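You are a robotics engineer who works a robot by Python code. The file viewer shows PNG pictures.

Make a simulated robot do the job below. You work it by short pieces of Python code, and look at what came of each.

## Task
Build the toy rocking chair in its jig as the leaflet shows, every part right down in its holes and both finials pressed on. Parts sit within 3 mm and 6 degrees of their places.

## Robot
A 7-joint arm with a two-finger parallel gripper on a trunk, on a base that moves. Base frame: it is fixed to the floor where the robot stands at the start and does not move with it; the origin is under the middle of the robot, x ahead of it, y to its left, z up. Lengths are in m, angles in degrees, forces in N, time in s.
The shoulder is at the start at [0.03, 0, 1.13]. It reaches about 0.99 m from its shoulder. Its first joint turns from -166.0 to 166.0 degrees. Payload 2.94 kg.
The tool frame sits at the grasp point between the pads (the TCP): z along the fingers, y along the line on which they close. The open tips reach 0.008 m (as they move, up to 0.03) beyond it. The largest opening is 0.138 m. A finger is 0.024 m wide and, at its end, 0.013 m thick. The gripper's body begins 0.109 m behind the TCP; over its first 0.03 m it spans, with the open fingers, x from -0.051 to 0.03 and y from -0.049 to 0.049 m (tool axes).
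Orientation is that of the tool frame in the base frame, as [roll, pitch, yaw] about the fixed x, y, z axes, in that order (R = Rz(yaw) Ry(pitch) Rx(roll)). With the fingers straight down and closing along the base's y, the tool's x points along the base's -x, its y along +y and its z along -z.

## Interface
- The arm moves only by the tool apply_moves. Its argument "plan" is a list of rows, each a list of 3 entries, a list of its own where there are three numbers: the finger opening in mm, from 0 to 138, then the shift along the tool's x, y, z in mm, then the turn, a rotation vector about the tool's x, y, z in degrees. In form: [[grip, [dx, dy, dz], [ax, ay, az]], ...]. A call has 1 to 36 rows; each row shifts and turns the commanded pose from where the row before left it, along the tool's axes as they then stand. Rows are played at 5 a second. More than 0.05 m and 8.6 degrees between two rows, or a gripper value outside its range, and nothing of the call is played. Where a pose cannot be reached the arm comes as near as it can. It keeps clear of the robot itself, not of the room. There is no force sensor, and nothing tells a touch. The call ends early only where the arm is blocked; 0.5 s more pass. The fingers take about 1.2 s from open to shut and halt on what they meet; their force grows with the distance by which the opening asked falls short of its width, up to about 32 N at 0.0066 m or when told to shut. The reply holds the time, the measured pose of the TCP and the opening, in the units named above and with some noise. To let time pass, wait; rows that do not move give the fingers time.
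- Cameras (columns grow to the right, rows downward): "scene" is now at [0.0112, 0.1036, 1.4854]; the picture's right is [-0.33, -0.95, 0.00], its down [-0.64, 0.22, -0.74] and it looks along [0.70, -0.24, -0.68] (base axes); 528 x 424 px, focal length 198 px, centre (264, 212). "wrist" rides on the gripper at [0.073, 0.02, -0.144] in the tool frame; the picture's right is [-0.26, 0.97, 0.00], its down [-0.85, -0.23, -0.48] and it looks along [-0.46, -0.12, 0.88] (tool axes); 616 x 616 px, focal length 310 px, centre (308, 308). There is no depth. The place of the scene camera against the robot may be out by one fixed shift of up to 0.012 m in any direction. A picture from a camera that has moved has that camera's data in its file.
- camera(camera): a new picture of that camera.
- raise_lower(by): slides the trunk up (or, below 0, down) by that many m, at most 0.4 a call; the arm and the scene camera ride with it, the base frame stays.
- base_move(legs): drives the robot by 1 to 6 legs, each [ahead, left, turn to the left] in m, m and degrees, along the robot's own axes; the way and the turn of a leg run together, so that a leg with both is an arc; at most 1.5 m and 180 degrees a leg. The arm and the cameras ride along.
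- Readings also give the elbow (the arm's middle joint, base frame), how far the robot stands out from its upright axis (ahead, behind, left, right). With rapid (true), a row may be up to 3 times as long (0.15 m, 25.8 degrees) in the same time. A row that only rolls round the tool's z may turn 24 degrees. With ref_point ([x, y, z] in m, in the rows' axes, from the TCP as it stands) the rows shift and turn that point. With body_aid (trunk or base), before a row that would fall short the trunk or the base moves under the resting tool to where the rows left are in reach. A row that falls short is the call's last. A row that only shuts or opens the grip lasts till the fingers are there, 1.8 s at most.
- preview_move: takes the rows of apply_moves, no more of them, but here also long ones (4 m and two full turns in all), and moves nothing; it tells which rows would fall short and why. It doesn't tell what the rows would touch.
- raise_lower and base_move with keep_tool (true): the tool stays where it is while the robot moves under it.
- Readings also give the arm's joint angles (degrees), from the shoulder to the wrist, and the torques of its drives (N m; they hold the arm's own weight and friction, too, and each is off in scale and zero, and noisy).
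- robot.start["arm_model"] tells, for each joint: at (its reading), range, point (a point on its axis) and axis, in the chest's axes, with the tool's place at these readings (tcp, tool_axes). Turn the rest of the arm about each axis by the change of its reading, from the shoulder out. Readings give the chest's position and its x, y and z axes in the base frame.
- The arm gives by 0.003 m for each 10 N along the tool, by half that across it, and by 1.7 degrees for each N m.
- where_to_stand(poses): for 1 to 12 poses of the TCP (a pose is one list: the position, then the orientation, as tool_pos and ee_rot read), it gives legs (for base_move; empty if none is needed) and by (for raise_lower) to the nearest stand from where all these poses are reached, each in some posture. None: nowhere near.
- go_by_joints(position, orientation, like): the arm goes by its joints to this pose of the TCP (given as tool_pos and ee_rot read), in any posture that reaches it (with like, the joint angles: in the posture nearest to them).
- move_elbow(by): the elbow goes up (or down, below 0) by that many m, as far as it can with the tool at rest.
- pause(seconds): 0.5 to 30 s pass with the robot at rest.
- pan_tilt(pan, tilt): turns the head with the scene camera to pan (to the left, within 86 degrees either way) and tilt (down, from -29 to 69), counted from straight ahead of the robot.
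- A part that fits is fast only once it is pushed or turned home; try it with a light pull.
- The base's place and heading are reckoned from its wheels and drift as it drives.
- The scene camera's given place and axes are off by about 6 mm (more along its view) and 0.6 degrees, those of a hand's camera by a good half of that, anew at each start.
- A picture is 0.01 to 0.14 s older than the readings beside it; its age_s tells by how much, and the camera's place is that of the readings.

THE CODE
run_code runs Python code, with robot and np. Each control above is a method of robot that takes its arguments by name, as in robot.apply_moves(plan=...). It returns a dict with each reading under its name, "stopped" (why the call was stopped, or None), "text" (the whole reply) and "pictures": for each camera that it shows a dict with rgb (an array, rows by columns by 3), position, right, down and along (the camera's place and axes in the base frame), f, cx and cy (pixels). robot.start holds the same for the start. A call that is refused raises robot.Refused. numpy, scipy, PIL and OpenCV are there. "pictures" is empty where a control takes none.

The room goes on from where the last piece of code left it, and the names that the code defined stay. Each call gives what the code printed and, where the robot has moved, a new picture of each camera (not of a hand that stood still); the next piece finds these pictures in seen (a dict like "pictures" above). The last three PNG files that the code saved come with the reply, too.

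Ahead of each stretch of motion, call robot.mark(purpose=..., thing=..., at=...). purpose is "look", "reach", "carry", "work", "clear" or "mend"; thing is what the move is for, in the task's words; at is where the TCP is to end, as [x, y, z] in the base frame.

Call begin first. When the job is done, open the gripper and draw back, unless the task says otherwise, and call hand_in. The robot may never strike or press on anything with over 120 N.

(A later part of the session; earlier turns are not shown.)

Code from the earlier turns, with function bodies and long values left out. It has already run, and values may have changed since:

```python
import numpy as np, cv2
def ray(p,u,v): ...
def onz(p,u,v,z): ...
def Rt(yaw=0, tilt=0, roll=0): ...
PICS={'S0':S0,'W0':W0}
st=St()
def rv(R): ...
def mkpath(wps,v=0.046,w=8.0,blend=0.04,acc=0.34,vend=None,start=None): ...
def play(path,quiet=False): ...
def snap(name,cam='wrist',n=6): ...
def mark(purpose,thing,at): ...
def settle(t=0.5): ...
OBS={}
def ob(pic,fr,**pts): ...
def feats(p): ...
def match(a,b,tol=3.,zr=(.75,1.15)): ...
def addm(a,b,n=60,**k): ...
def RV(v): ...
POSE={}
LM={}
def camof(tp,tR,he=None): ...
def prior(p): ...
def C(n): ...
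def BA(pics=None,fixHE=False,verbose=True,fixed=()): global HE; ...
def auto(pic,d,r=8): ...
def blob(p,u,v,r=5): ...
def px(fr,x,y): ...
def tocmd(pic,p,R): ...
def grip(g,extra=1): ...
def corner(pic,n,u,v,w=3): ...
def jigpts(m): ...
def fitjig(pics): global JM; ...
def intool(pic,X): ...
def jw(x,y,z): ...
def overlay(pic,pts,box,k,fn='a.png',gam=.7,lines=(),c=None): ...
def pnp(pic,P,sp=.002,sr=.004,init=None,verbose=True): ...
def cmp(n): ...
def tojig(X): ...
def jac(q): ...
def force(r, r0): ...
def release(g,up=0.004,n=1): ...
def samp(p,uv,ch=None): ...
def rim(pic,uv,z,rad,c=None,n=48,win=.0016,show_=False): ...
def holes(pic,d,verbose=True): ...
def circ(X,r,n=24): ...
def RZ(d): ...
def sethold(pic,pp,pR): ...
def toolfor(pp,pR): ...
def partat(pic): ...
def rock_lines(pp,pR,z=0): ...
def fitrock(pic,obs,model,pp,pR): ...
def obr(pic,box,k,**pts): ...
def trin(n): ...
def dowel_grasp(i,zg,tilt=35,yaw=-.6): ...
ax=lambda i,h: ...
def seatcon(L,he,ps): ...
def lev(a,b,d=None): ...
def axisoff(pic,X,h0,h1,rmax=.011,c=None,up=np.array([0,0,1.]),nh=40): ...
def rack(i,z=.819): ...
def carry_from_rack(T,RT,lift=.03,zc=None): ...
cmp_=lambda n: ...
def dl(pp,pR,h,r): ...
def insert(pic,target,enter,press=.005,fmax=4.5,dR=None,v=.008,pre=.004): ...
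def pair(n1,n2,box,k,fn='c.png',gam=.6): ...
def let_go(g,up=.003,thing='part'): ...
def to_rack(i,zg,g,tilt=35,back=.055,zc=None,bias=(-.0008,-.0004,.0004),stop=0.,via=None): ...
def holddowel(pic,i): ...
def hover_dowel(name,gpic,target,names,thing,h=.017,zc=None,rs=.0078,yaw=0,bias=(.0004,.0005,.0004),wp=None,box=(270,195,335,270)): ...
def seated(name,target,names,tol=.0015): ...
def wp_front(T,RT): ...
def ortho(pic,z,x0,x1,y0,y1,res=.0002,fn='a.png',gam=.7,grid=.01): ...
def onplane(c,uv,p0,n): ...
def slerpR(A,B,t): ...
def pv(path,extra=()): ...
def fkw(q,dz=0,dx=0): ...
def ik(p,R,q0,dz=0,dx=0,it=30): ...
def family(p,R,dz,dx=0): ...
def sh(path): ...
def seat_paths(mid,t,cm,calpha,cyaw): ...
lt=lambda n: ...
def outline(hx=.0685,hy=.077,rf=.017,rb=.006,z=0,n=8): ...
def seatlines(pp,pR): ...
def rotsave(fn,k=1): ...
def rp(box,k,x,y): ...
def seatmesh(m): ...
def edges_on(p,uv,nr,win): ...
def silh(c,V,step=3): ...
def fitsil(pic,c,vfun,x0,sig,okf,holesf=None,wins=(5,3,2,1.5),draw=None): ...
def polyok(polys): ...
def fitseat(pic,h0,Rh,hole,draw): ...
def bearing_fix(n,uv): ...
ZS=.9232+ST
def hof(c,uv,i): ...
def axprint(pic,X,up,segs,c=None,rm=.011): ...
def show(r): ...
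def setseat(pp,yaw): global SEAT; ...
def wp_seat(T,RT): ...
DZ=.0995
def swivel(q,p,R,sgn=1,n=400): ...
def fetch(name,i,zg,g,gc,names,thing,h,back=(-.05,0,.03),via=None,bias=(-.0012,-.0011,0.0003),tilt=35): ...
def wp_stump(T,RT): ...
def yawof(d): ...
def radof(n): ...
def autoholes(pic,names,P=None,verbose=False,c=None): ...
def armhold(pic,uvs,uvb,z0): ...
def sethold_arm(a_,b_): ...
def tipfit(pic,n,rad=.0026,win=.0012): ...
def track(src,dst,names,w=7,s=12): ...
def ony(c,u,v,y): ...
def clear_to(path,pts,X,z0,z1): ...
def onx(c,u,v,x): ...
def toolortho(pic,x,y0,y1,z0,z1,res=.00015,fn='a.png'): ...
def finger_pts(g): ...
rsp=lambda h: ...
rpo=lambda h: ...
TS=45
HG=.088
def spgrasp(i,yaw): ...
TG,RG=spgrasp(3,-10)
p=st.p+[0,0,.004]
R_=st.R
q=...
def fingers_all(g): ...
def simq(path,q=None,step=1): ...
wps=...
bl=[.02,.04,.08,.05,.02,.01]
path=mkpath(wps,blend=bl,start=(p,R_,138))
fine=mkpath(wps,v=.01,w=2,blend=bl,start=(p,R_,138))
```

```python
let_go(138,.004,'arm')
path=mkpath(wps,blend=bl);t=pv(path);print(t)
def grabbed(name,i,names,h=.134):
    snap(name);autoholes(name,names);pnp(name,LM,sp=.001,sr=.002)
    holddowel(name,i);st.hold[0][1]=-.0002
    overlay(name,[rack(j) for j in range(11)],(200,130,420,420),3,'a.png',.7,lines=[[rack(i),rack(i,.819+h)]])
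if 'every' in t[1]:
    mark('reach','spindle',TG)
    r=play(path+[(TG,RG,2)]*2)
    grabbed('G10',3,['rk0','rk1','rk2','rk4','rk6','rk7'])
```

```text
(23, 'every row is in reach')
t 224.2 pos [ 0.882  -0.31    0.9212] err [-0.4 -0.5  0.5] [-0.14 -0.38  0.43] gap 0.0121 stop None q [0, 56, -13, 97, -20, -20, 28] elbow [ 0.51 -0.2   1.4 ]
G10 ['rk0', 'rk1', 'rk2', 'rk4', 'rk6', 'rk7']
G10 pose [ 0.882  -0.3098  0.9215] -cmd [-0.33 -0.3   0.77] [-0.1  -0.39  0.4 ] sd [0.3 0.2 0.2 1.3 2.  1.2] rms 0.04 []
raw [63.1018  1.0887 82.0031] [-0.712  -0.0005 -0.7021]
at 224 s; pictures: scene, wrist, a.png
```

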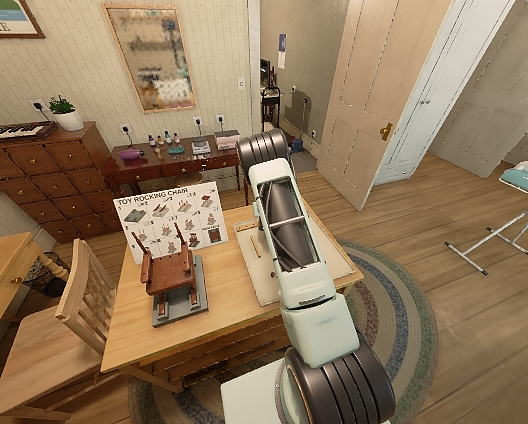

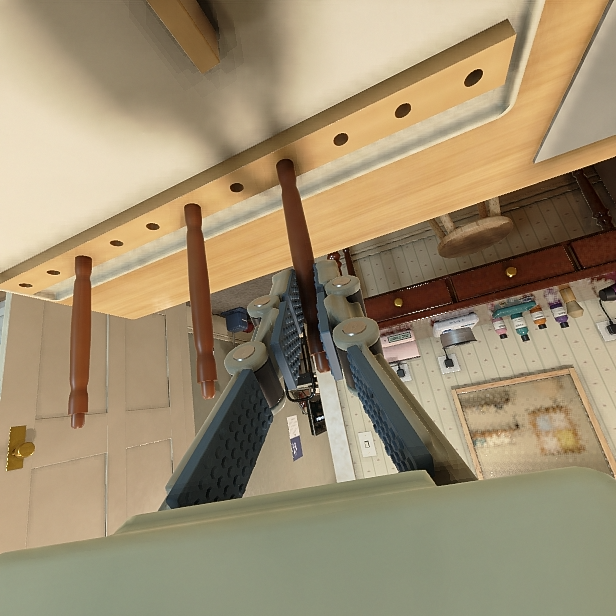

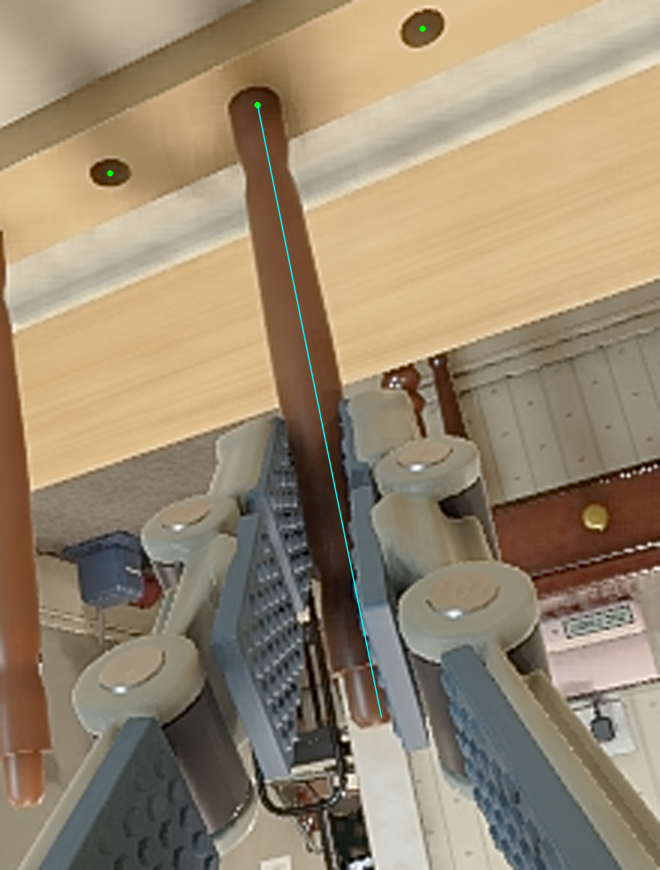

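```python
def wp_sp(T,RT):
    p=st.p;zc=T[2]+.06
    return [(p+[0,0,.036],None,None,.018),((.80,p[1]+.05,p[2]+.13),slerpR(st.R,RT,.4),None),((.665,-.07,zc+.005),RT,None),((.658,min(T[1]-.005,.085),zc),RT,None),((.672,T[1],zc-.035),RT,None,.03),(T,RT,None,.018)],[.012,.06,.06,.02,.015]
def hover_sp(name,gpic,target,bias,names):
    T,RT=toolfor(target+[0,0,.018],RZ(0));T=T+bias
    wp_,bl=wp_sp(T,RT);path=mkpath(wp_,blend=bl);t=pv(path);print(t)
    fine=mkpath(wp_,v=.005,w=1,blend=bl);tips=np.array([a+A@(st.hold[0]+st.hold[1]@[0,0,-.0095]) for a,A,g in fine])
    k=(tips[:,1]>.022)&(tips[:,1]<.064);print('tenon over the arm',round((tips[k,2].min()-ZS-.05)*1e3,1),'x',tips[k,0].max().round(3))
    if 'every' not in t[1] or tips[k,2].min()-ZS-.05<.008: return False
    mark('carry','spindle',T-[0,0,.018]);play(path);settle();snap(name)
    autoholes(name,names,verbose=True);pnp(name,LM,sp=.0008,sr=.002)
    pp,pR=partat(name);print('part - target',np.round((pp-target)*1e3,2),rv(pR))
    overlay(name,[],(255,110,325,200),10,'b.png',.55,lines=[dl(pp,pR,0,.0056),dl(pp,pR,-.0085,.0035),circ(target,.0042)])
    pair(gpic,name,(255,140,345,400),3);return True
hover_sp('Q0','G10',LM['sB2'],[.0015,.001,.001],['sB3','sB4'])
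```

```text
(19, 'every row is in reach')
tenon over the arm 20.3 x 0.675
t 228.5 pos [0.7013 0.1407 1.0667] err [-3.7 -0.5 -1.8] [ 0.14 -0.1   0.14] gap 0.0121 stop None q [-96, 56, -68, 112, 70, 14, -9] elbow [0.2  0.12 1.42]
Q0 []
Q0 pose [ 0.61   -0.1624  1.067 ] -cmd [ -94.94 -303.6    -1.52] [  0.12  -0.08 -36.06] sd [ 1.5  2.4  0.8  2.   2.4 18. ] rms 23.7 [('seatB1', [26.0, 28.2]), ('seatB2', [0.6, 4.7]), ('seatB3', [-23.0, -16.7]), ('seatB4', [-44.4, -36.7])]
part - target [ -96.06 -310.69   17.49] [  0.1246  -0.0801 -36.0602]
at 229 s; pictures: scene, wrist, b.png, c.png
```

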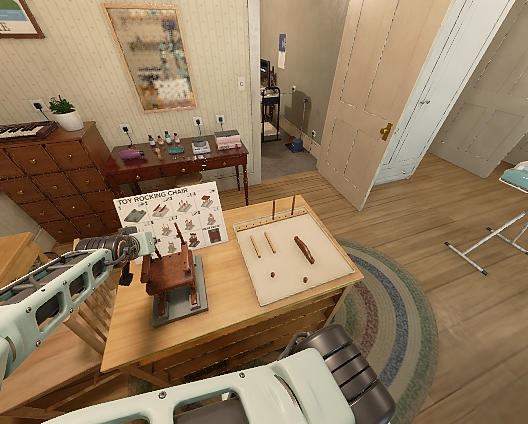

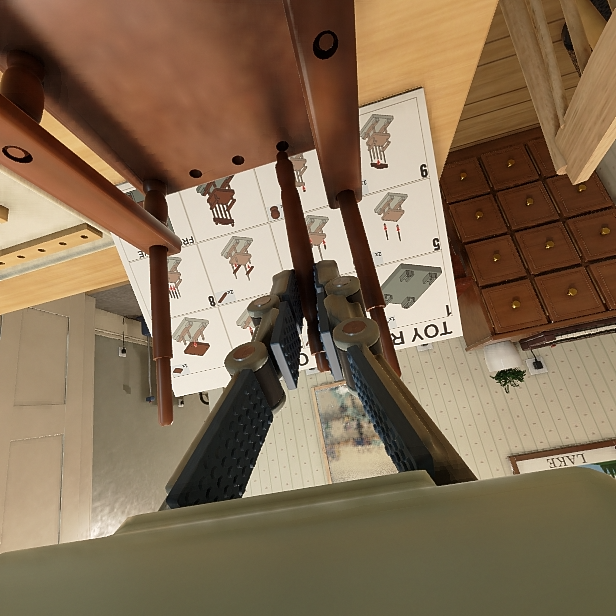

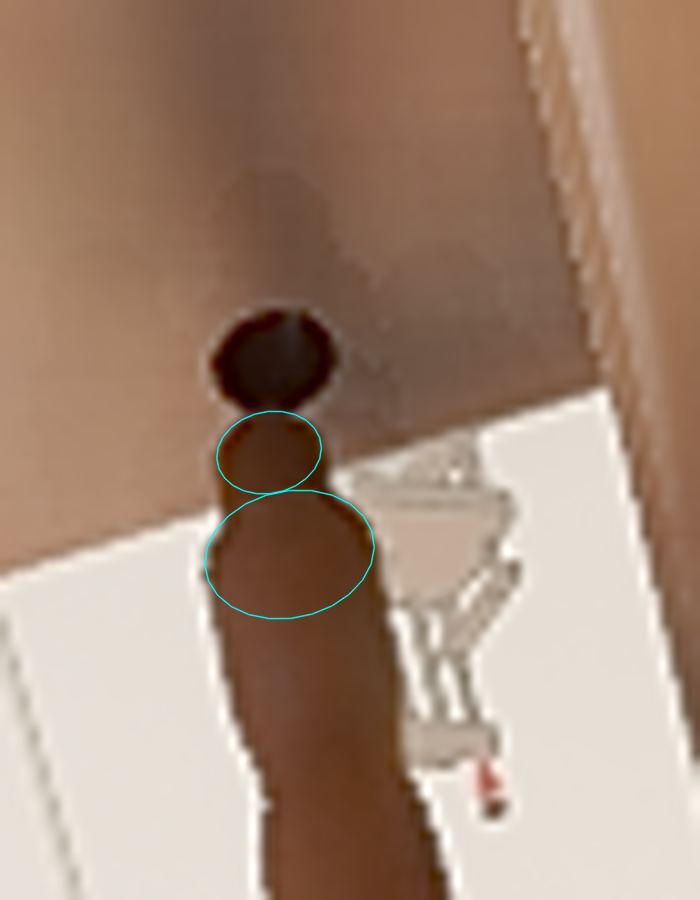

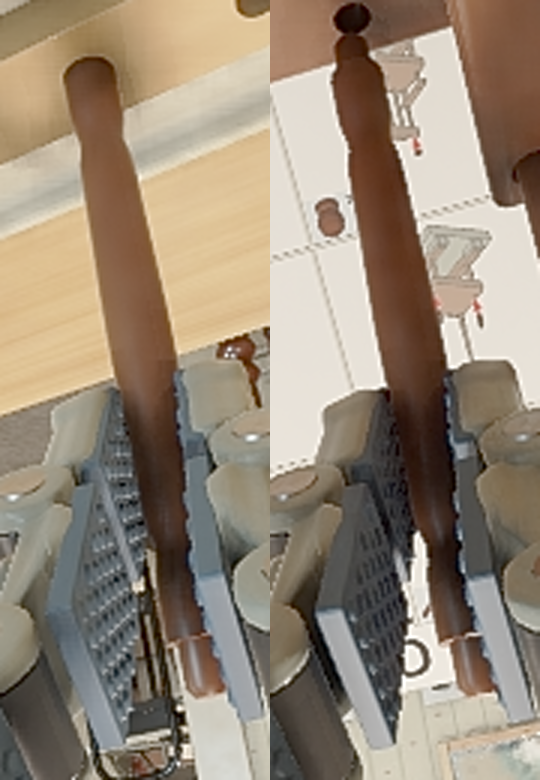

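```python
print(sorted(PICS.keys()))
PICS['V0']=PICS.pop('Q0');PICS['V0'].pop('pri',None)
for k in [k for k in OBS if k[0]=='V0']: OBS.pop(k)
POSE.pop('V0',None);POSE.pop('Q0',None)
autoholes('V0',['sB2','sB3','sB4'],verbose=True);pnp('V0',LM,sp=.0008,sr=.002)
pp,pR=partat('V0');target=LM['sB2'];print('part - target',np.round((pp-target)*1e3,2),rv(pR))
axprint('V0',pp,pR[:,2],[(-.007,-.002),(.002,.008),(.02,.04),(.04,.06)],rm=.01)
overlay('V0',[],(260,130,310,190),14,'b.png',.5,lines=[dl(pp,pR,0,.0056),dl(pp,pR,-.0085,.0035),circ(target,.0042)])
overlay('V0',[LM[k] for k in ['tPR','tSL','tSR','tPL','shR','shL']],(0,0,450,450),2,'a.png')
```

```text
['A0', 'A1', 'A2', 'A3', 'A4', 'A5', 'A6', 'A7', 'A8', 'A9', 'B0', 'B1', 'B2', 'B3', 'B4', 'B5', 'B6', 'D0', 'G1', 'G10', 'G2', 'G3', 'G4', 'G5', 'G6', 'G7', 'G8', 'G9', 'Ga', 'J1', 'J2', 'J3', 'J4', 'J5', 'J6', 'J7', 'J8', 'J8b', 'J9', 'Ja', 'K0', 'K1', 'K2', 'K3', 'K4', 'K5', 'K6', 'K7', 'K8', 'L1', 'P0', 'P1', 'P2', 'P3', 'Q0', 'Q1', 'Q2', 'Q3', 'Q4', 'Q5', 'R1', 'R2', 'S0', 'S1', 'S2', 'U0', 'U1', 'U2', 'U3', 'W0', 'W1']
sB2 [ 2.4 -0.7] r 4.15 e 0.08 | sB3 [ 2.3 -0.4] r 3.99 e 0.11 | sB4 [ 2.5 -0.4] r 3.98 e 0.09 | V0 ['sB2', 'sB3', 'sB4']
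V0 pose [0.7011 0.1386 1.0671] -cmd [-3.88 -2.59 -1.43] [ 0.16 -0.08  0.01] sd [0.5 0.3 0.5 1.9 1.9 2. ] rms 0.1 []
part - target [-2.23 -1.3  17.59] [ 0.1587 -0.0829  0.0148]
V0 [(-5, 40, 0.0, 3.66), (5, 40, -0.06, 5.56), (30, 40, -0.0, 5.62), (50, 40, 0.0, 6.06)] n [0.12 0.99 0.  ]
at 229 s; pictures: b.png, a.png
```

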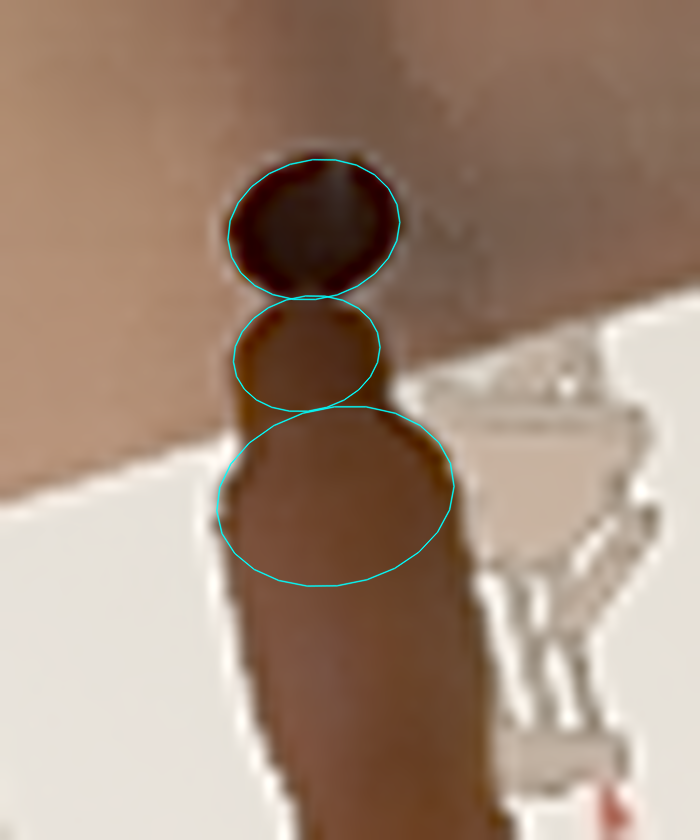

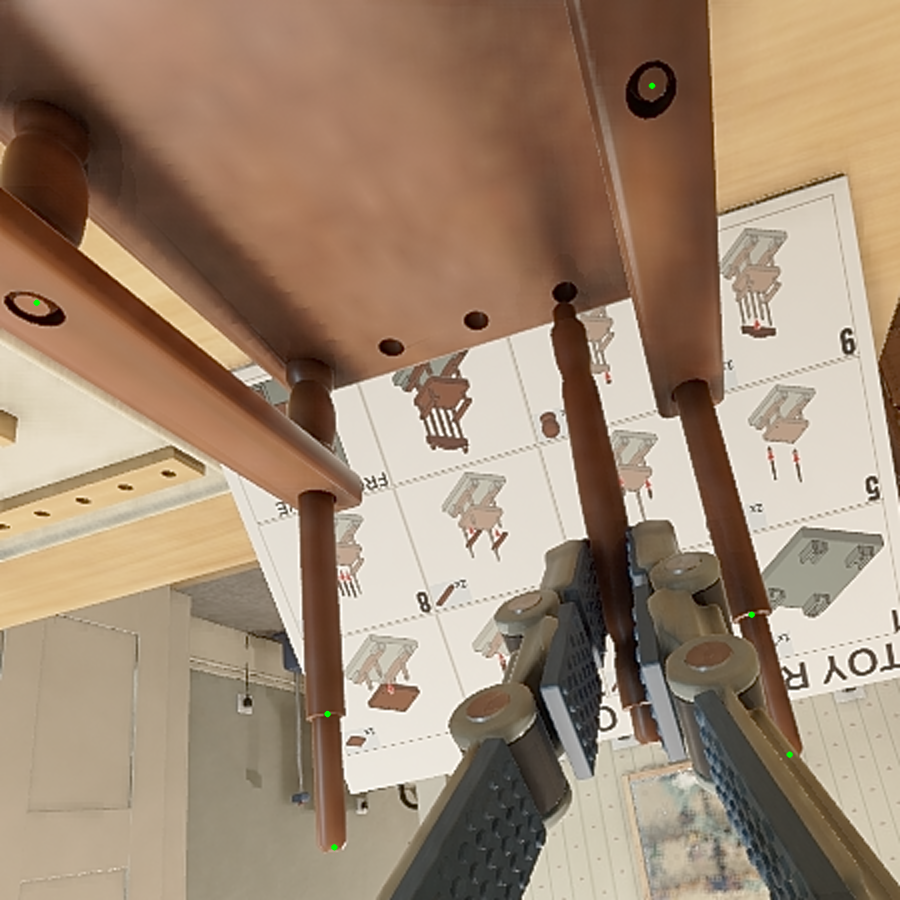

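```python
ok=insert('V0',LM['sB2'],enter=.004,press=.004,fmax=3.5)
print(ok, seated('V1',LM['sB2'],['sB3','sB4']))
pair('V0','V1',(255,130,325,230),7,gam=.5)
```

```text
offset [  2.23   1.3  -17.59]
in [ 0.3 -0.  -1. ] [0.7046, 0.1408, 1.0533]
t 231.0 pos [0.7038 0.1417 1.0494] err [-3.4 -0.8  2.5] [ 0.28 -0.3  -0.01] gap 0.0121 stop None q [-93, 56, -64, 112, 73, 11, -11] elbow [0.21 0.12 1.42]
seated [-0.2  0.6  7. ] short of home mm 0.4
V1 ['sB3', 'sB4']
after seating, part - target [ 0.57  0.51 -0.06]
True True
at 231 s; pictures: scene, wrist, c.png
```

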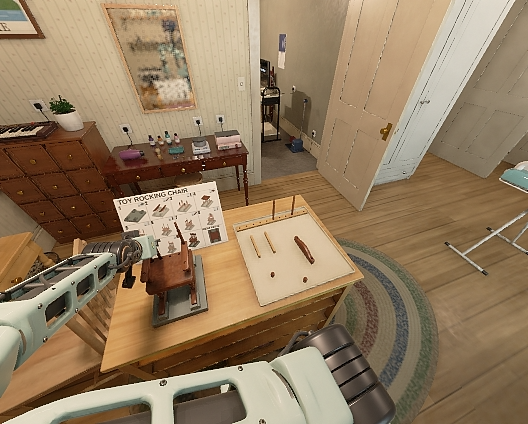

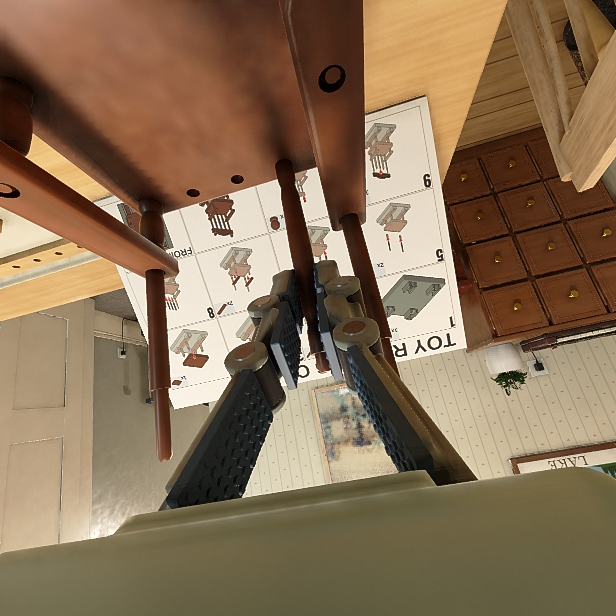

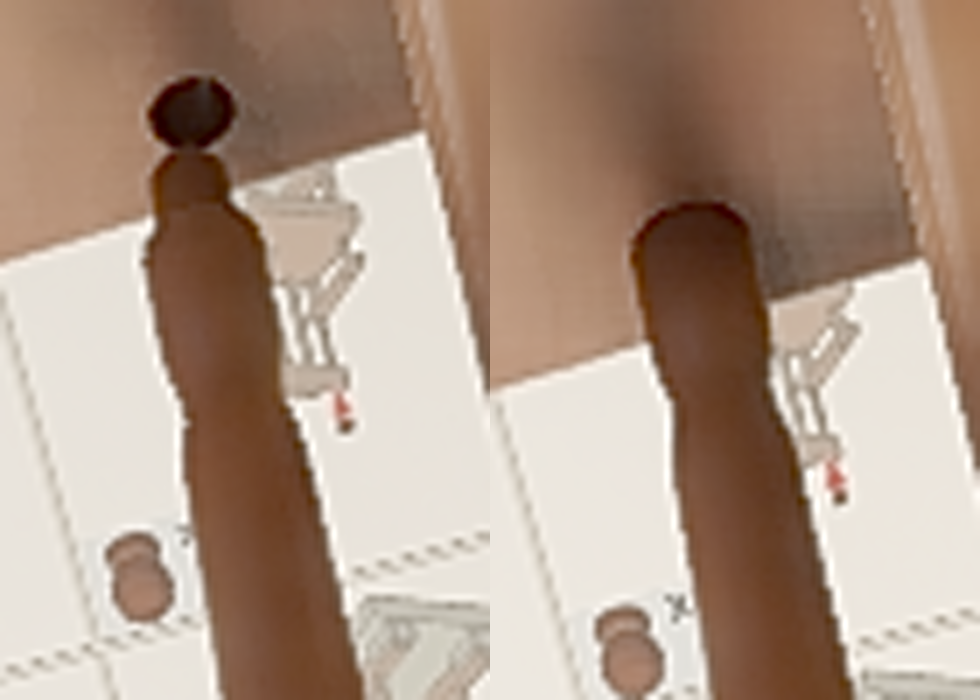

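```python
def fetch_sp(name,i,yaw,names):
    TG,RG=spgrasp(i,yaw);p=st.p+[0,0,.003];R_=st.R
    wps=[(p+[-.047,0,.012],None,18,.02),((.66,-.06,1.075),slerpR(R_,RG,.4),30),((.765,TG[1]+.06,1.03),RG,32),(TG-RG[:,2]*.07,RG,32),(TG,RG,32,.02)];bl=[.012,.07,.06,.025]
    path=mkpath(wps,blend=bl,start=(p,R_,18));t=pv([(p,R_,18)]+path);print(t);simq(path,step=3)
    if 'every' not in t[1]: return False
    let_go(18,.003,'spindle')
    mark('reach','spindle',TG);play(path+[(TG,RG,2)]*2);grabbed(name,i,names);return True
fetch_sp('G11',5,-15,['rk1','rk2','rk3','rk4','rk6','rk7'])
```

```text
(21, 'every row is in reach')
[[-96, 56, -66, 113, 72, 13, -10], [-97, 44, -62, 124, 74, 3, -19], [-67, 22, -40, 137, 49, -17, -13], [-34, 22, -27, 137, 16, -20, 4], [-7, 29, -17, 127, -6, -20, 15], [8, 45, -10, 108, -17, -18, 21], [10, 55, -8, 95, -18, -16, 21], [11, 57, -8, 92, -18, -15, 22]]
t 237.4 pos [ 0.8835 -0.3846  0.9202] err [-0.2 -0.1 -0.5] [0.19 0.16 0.24] gap 0.0118 stop None q [11, 57, -7, 93, -18, -16, 22] elbow [ 0.51 -0.25  1.4 ]
G11 ['rk1', 'rk2', 'rk3', 'rk4', 'rk6', 'rk7']
G11 pose [ 0.8834 -0.3851  0.9213] -cmd [-0.22 -0.68  0.61] [0.23 0.15 0.25] sd [0.3 0.2 0.2 1.3 2.  1.3] rms 0.04 []
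raw [62.3368  1.1296 82.3364] [-0.7046  0.0032 -0.7096]
at 237 s; pictures: scene, wrist, a.png
```

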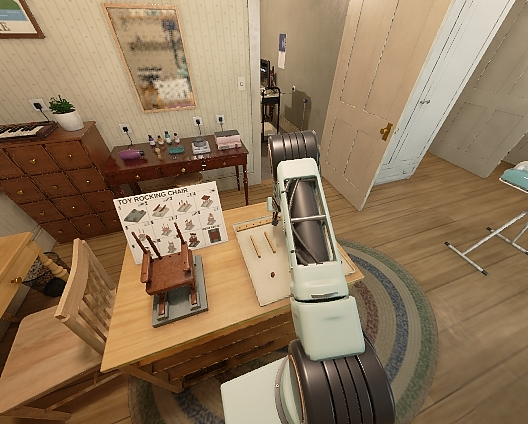

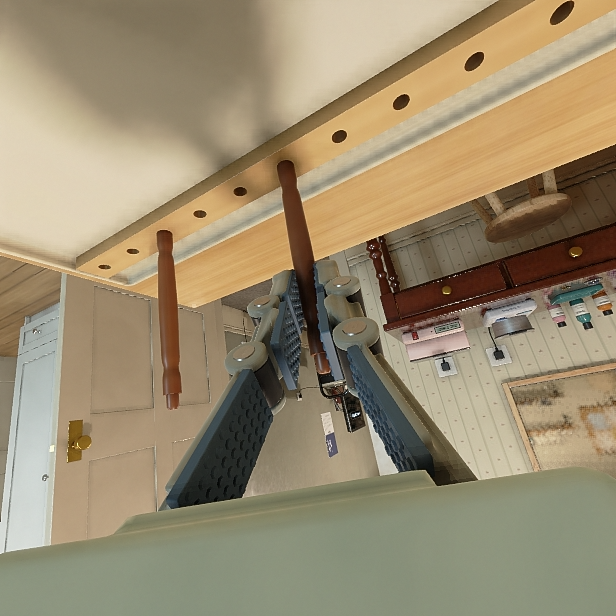

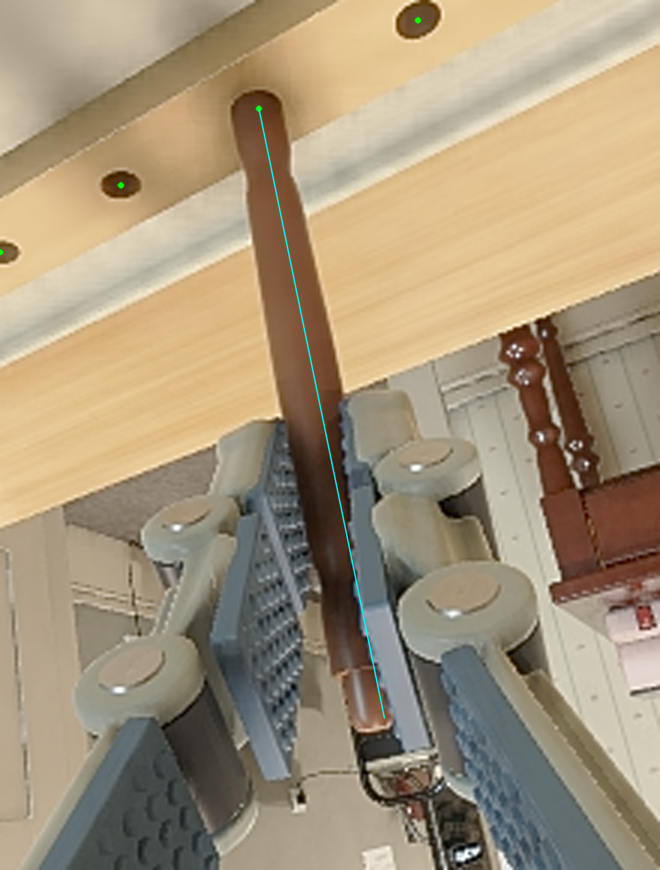

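```python
def hover_sp(name,gpic,target,bias,names):
    assert name not in PICS
    T,RT=toolfor(target+[0,0,.018],RZ(0));T=T+bias
    wp_,bl=wp_sp(T,RT);path=mkpath(wp_,blend=bl);t=pv(path);print(t)
    fine=mkpath(wp_,v=.005,w=1,blend=bl);tips=np.array([a+A@(st.hold[0]+st.hold[1]@[0,0,-.0095]) for a,A,g in fine])
    k=(tips[:,1]>.022)&(tips[:,1]<.064);print('tenon over the arm',round((tips[k,2].min()-ZS-.05)*1e3,1),'x',tips[k,0].max().round(3))
    if 'every' not in t[1] or tips[k,2].min()-ZS-.05<.008: return False
    mark('carry','spindle',T-[0,0,.018]);play(path);settle();snap(name)
    autoholes(name,names,verbose=True);pnp(name,LM,sp=.0008,sr=.002)
    pp,pR=partat(name);print('part - target',np.round((pp-target)*1e3,2),rv(pR))
    axprint(name,pp,pR[:,2],[(-.007,-.002),(.002,.008),(.02,.04),(.04,.06)],rm=.01)
    overlay(name,[],(260,130,310,190),14,'b.png',.5,lines=[dl(pp,pR,0,.0056),dl(pp,pR,-.0085,.0035),circ(target,.0042)])
    overlay(name,[LM[k] for k in ['tPR','tSL','tSR','tPL','shR','shL']],(0,0,500,450),2,'a.png');return True
hover_sp('V2','G11',LM['sB3'],[.003,.0018,.0012],['sB3','sB4'])
```

```text
(19, 'every row is in reach')
tenon over the arm 20.4 x 0.675
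t 241.8 pos [0.7029 0.1079 1.0664] err [-3.7 -2.1 -2.1] [0.28 0.1  0.28] gap 0.0118 stop None q [-74, 35, -37, 116, 101, -11, -57] elbow [0.28 0.02 1.51]
sB3 [ 1.  -0.2] r 4.11 e 0.09 | sB4 [0.7 0. ] r 4.01 e 0.08 | V2 ['sB3', 'sB4']
V2 pose [0.7028 0.1077 1.0669] -cmd [-3.88 -2.26 -1.64] [0.28 0.1  0.21] sd [0.6 0.3 0.6 1.9 1.9 2. ] rms 0.11 []
part - target [-1.06  0.1  17.54] [0.2812 0.1009 0.2144]
V2 [(-5, 40, 0.31, 3.62), (5, 40, 0.31, 5.56), (30, 40, 0.25, 5.62), (50, 40, 0.19, 6.09)] n [0.12 0.99 0.  ]
at 242 s; pictures: scene, wrist, b.png, a.png
```

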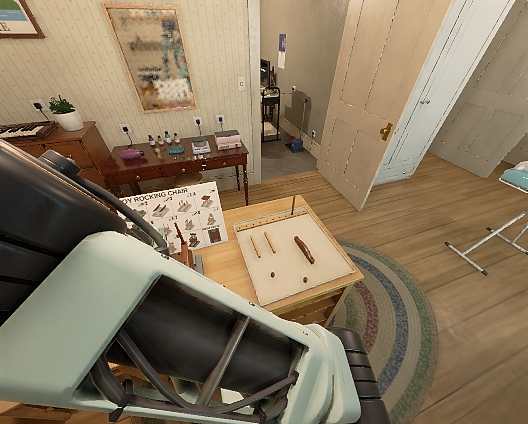

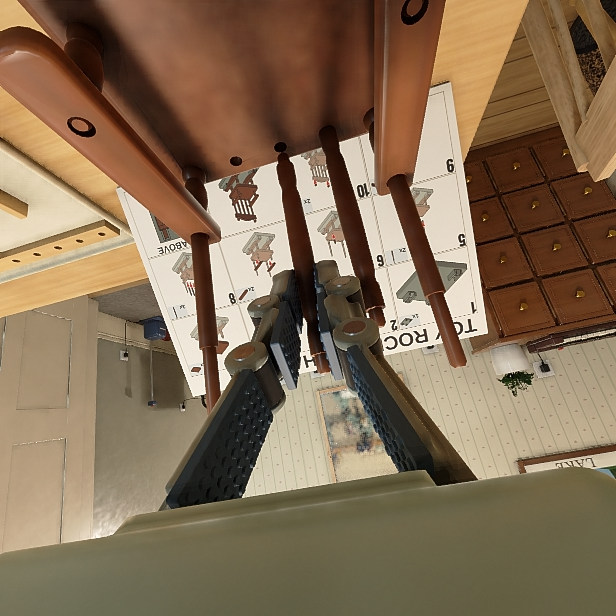

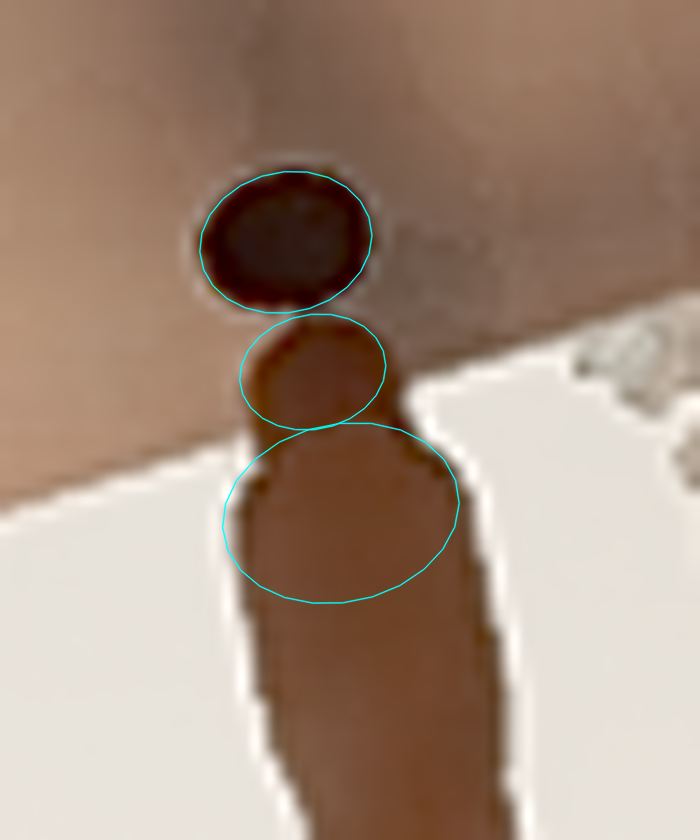

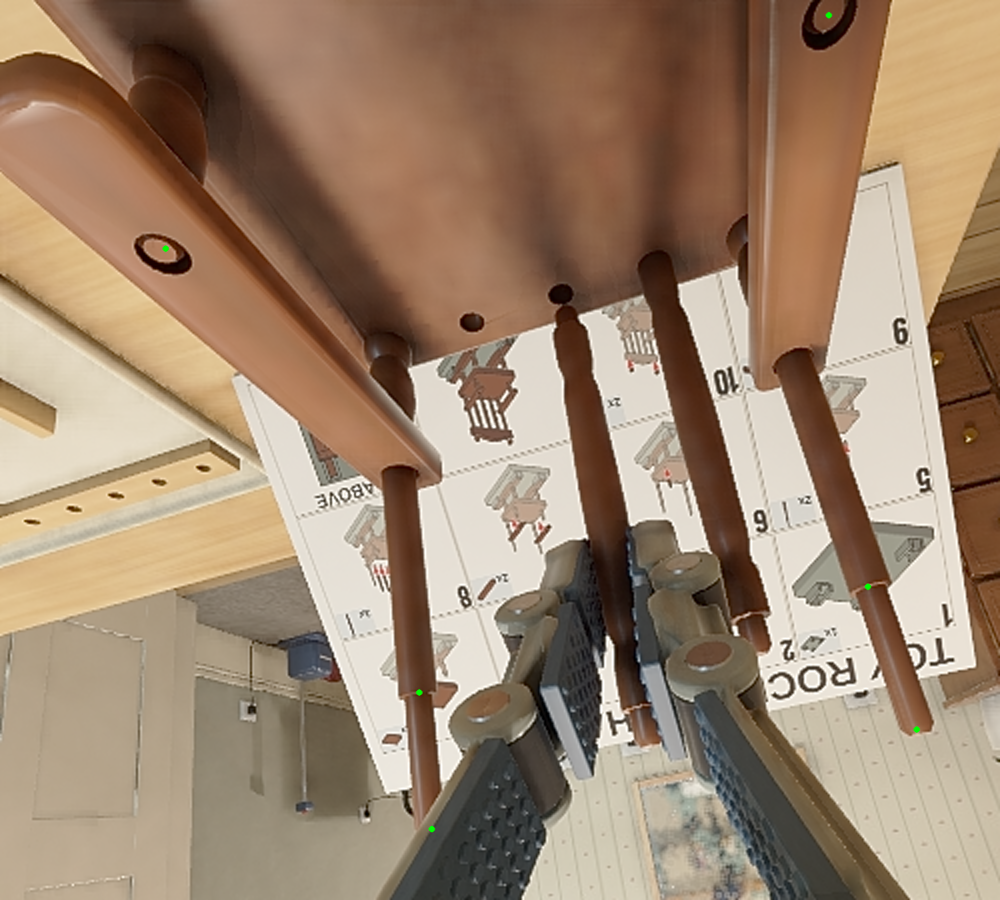

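```python
ok=insert('V2',LM['sB3']+[-.0002,-.0003,0],enter=.004,press=.004,fmax=3.5)
print(ok, seated('V3',LM['sB3'],['sB4']))
pair('V2','V3',(255,130,325,230),7,gam=.5)
```

```text
offset [  0.86  -0.4  -17.54]
in [ 0.   1.2 -1.3] [0.7047, 0.108, 1.0526]
t 244.6 pos [0.7036 0.1079 1.0489] err [-3.9 -1.7  1.9] [ 0.07 -0.4  -0.03] gap 0.0118 stop None q [-78, 40, -43, 116, 89, -6, -41] elbow [0.27 0.05 1.49]
seated [-0.6  1.   6.1] short of home mm 0.0
V3 ['sB4']
after seating, part - target [ 0.56 -0.46 -0.16]
True True
at 245 s; pictures: scene, wrist, c.png
```

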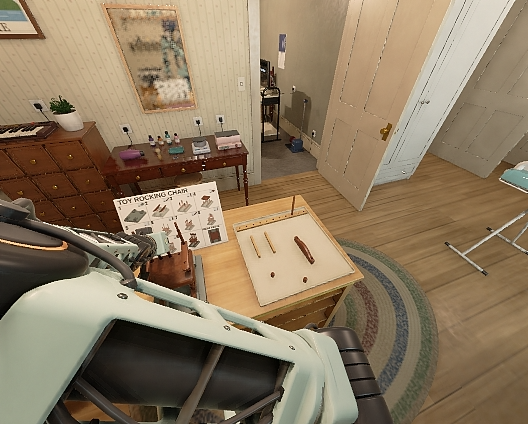

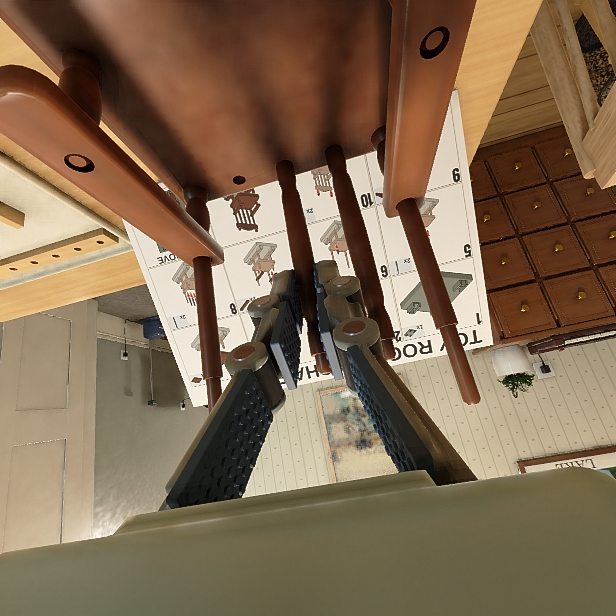

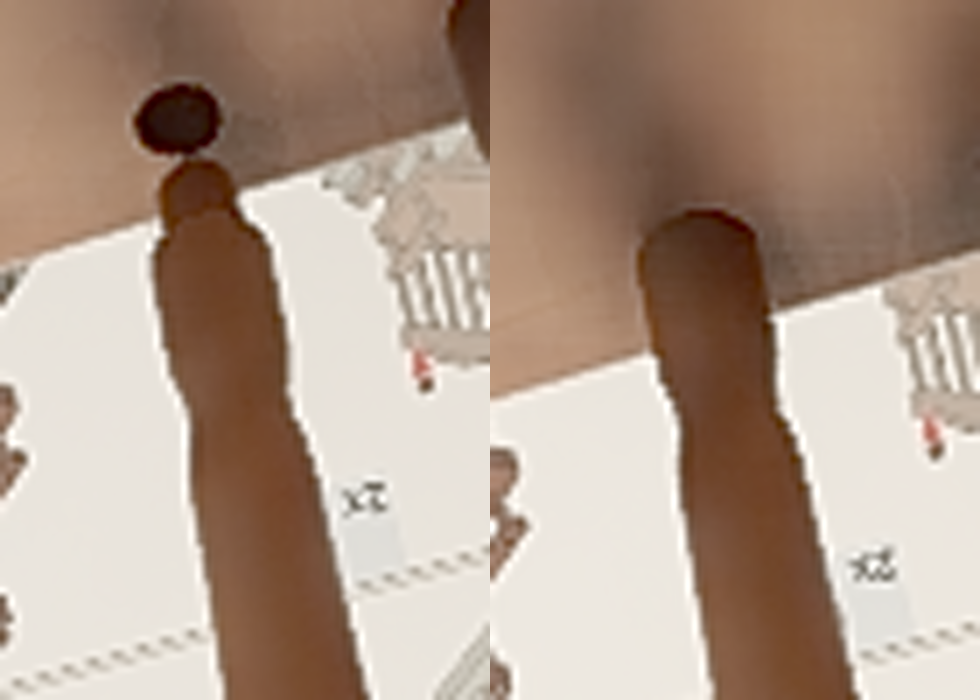

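```python
fetch_sp('G12',8,-22,['rk4','rk5','rk6','rk7','rk9','rk10'])
```

```text
(22, 'every row is in reach')
[[-79, 38, -42, 118, 97, -8, -49], [-84, 32, -48, 128, 77, -10, -30], [-61, 21, -39, 138, 47, -17, -13], [-27, 22, -26, 137, 14, -20, 5], [0, 28, -16, 127, -8, -19, 16], [18, 41, -8, 108, -21, -15, 22], [22, 56, -4, 89, -23, -11, 23], [23, 61, -3, 82, -24, -9, 24]]
t 251.0 pos [ 0.8838 -0.4976  0.9177] err [-1.9 -0.6 -3. ] [0.17 0.04 0.04] gap 0.0122 stop None q [23, 61, -2, 82, -22, -10, 22] elbow [ 0.5  -0.32  1.37]
G12 ['rk5', 'rk6', 'rk7', 'rk9', 'rk10']
G12 pose [ 0.8855 -0.4975  0.9193] -cmd [-0.25 -0.5  -1.4 ] [ 0.21 -0.03 -0.03] sd [0.3 0.2 0.2 1.5 2.  1.5] rms 0.07 []
raw [61.1994  1.0361 80.6861] [-0.7064  0.0036 -0.7078]
at 251 s; pictures: scene, wrist, a.png
```

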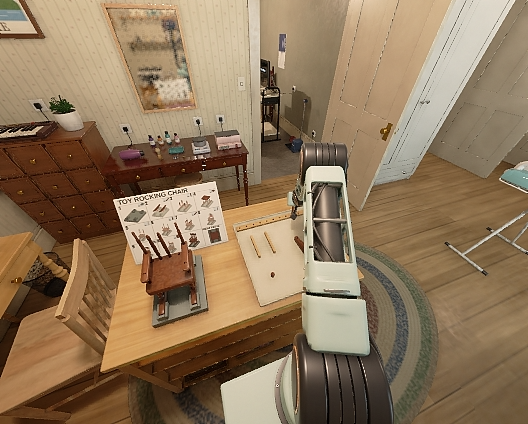

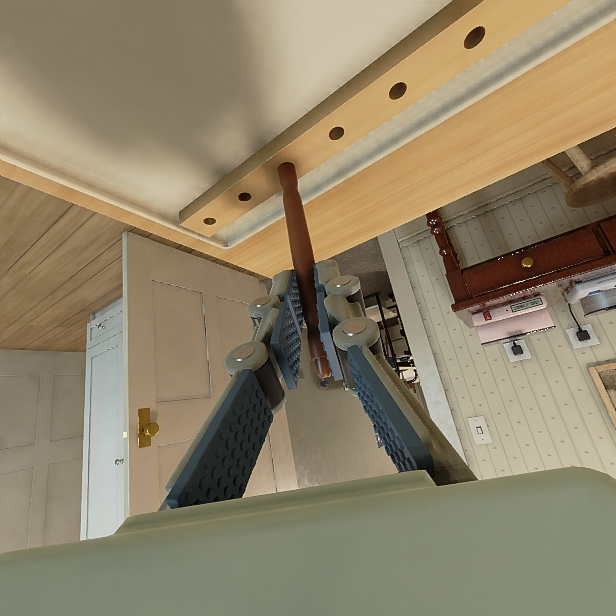

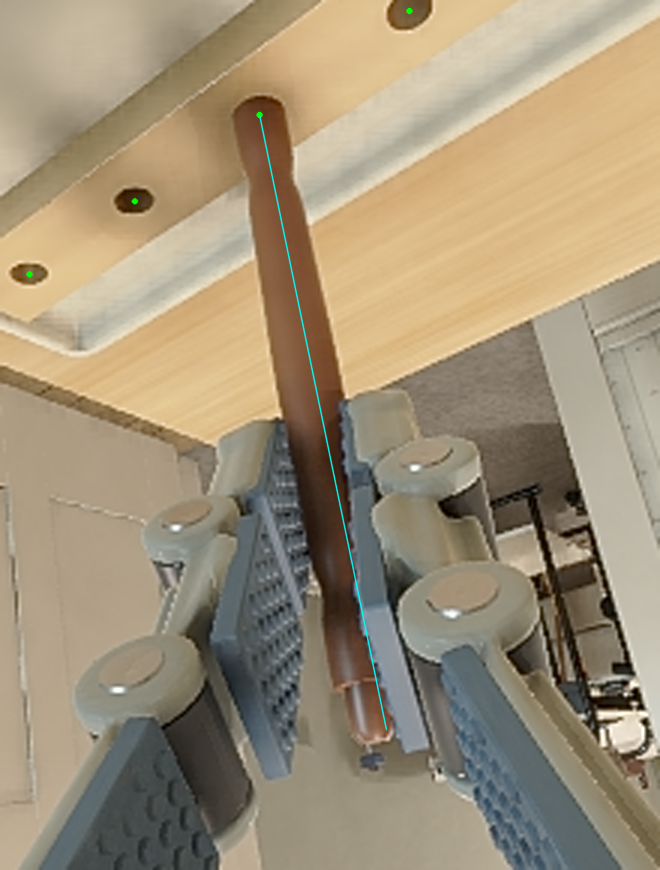

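```python
hover_sp('V4','G12',LM['sB4'],[.0033,.0018,.0012],['sB4'])
```

```text
(21, 'every row is in reach')
tenon over the arm 18.9 x 0.674
t 255.7 pos [0.7045 0.0771 1.065 ] err [-2.4 -0.9 -1.5] [ 0.28 -0.36  0.38] gap 0.0122 stop None q [-66, 31, -31, 120, 79, -14, -40] elbow [ 0.3  -0.    1.52]
sB4 [2.3 0.8] r 4.11 e 0.08 | V4 ['sB4']
V4 pose [0.7037 0.076  1.0653] -cmd [-3.22 -2.   -1.29] [ 0.19 -0.29  0.23] sd [0.8 0.3 0.8 2.1 2.  2. ] rms 0.06 []
part - target [ 0.59  0.18 17.98] [ 0.1883 -0.2889  0.2274]
V4 [(-5, 40, 0.62, 3.62), (5, 40, 0.75, 5.5), (30, 40, 0.5, 5.62), (50, 40, 0.31, 6.06)] n [0.12 0.99 0.  ]
at 256 s; pictures: scene, wrist, b.png, a.png
```

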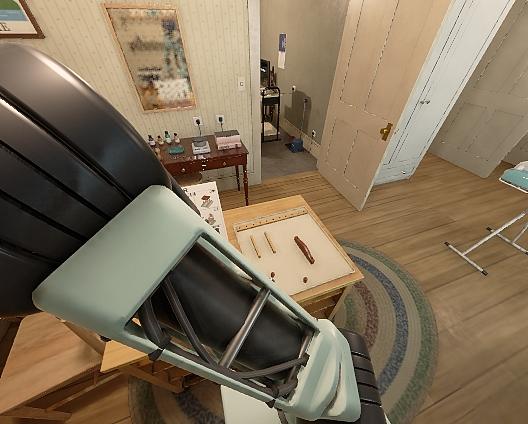

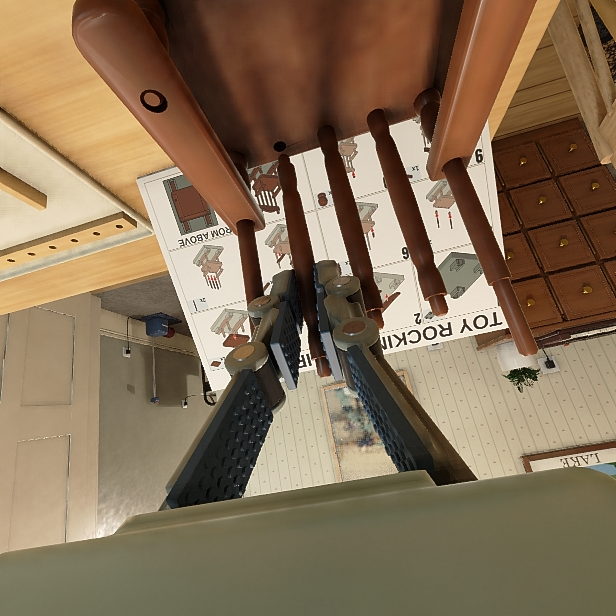

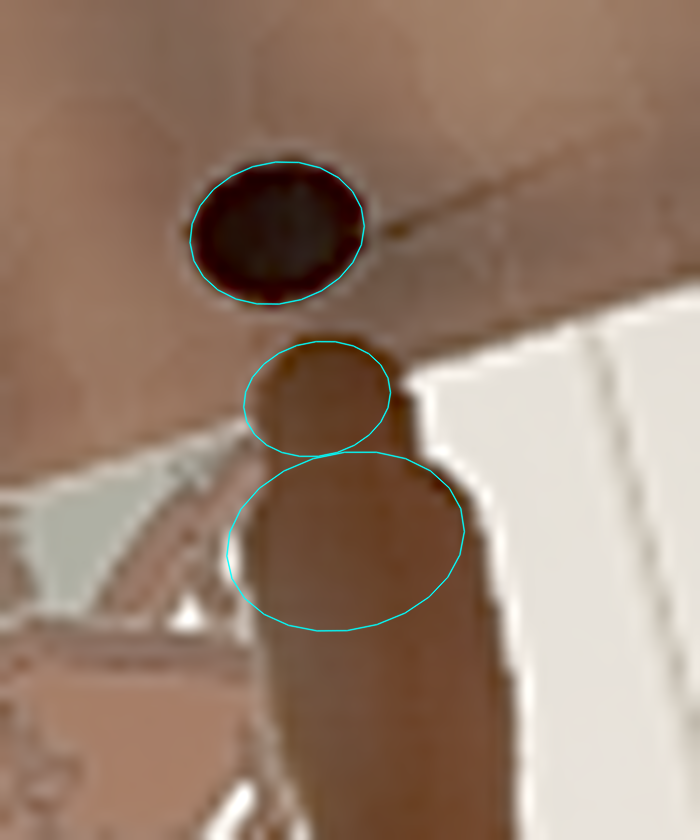

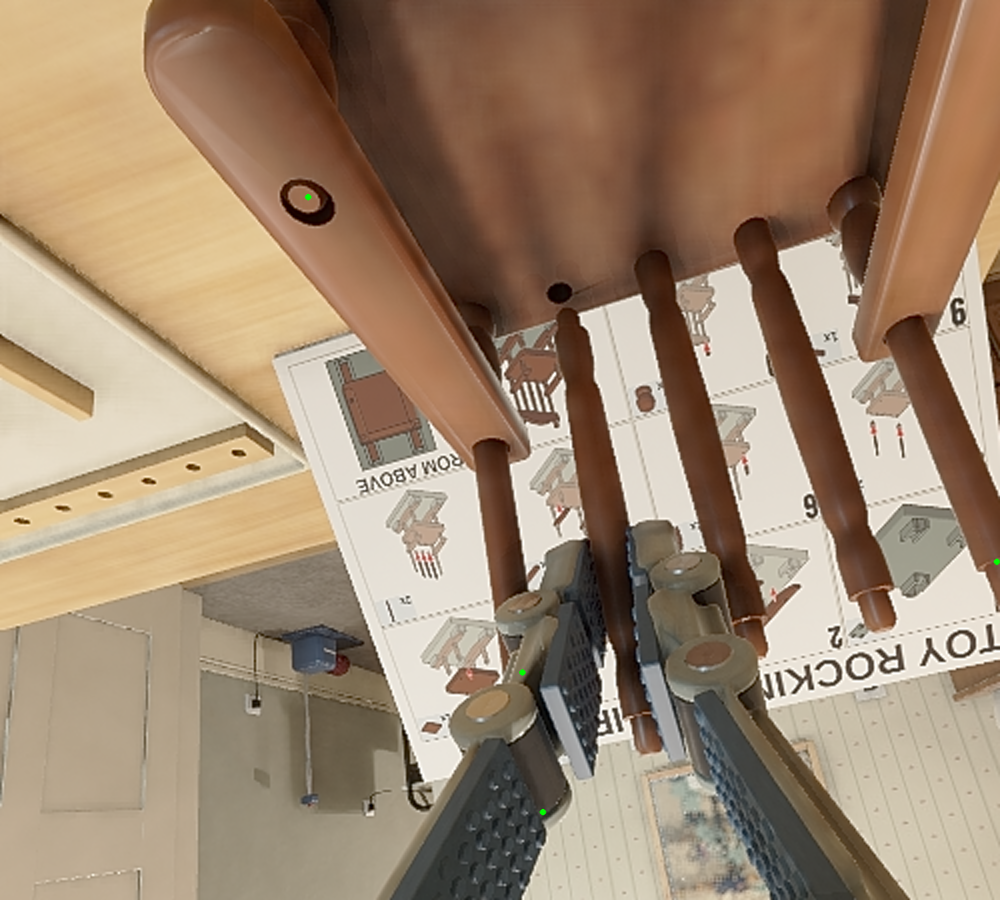

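```python
ok=insert('V4',LM['sB4']+[-.0002,-.0007,0],enter=.004,press=.004,fmax=3.5)
snap('V5');ob('V4',(0,0,2),tSR=(303,198),tPL=(1062,700));track('V4','V5',['tSR','tPL'],w=8,s=14)
LMb=dict(LM);LMb['tSR']=onz(C('V4'),*OBS[('V4','tSR')],LM['tSR'][2]);c=C('V4');o,d=ray(c,*OBS[('V4','tPL')]);LMb['tPL']=o+d*((LM['tPL']-o)@d)
pnp('V5',LMb,sp=.001,sr=.002);print(ok,np.round((partat('V5')[0]-LM['sB4'])*1e3,2))
pair('V4','V5',(255,130,325,230),7,gam=.5)
```

```text
offset [ -0.79  -0.88 -17.98]
in [ 0.1 -0.6 -0.4] [0.7038, 0.0769, 1.0507]
t 258.3 pos [0.7034 0.0773 1.0469] err [-2.7  0.2  2.3] [ 0.21 -0.36  0.21] gap 0.0122 stop None q [-63, 33, -27, 120, 71, -16, -32] elbow [0.31 0.   1.52]
seated [-0.2 -0.   8.1] short of home mm -0.3
tSR [ 4.04 40.82] 0.91 | tPL [14.65 41.93] 0.75 | 
V5 pose [0.7027 0.0762 1.0466] -cmd [-3.41 -0.95  2.03] [-0.2  -0.3   0.16] sd [0.1 0.1 0.2 2.  2.  2.6] rms 0.08 []
True [-0.37 -0.34 -0.68]
at 258 s; pictures: scene, wrist, c.png
```

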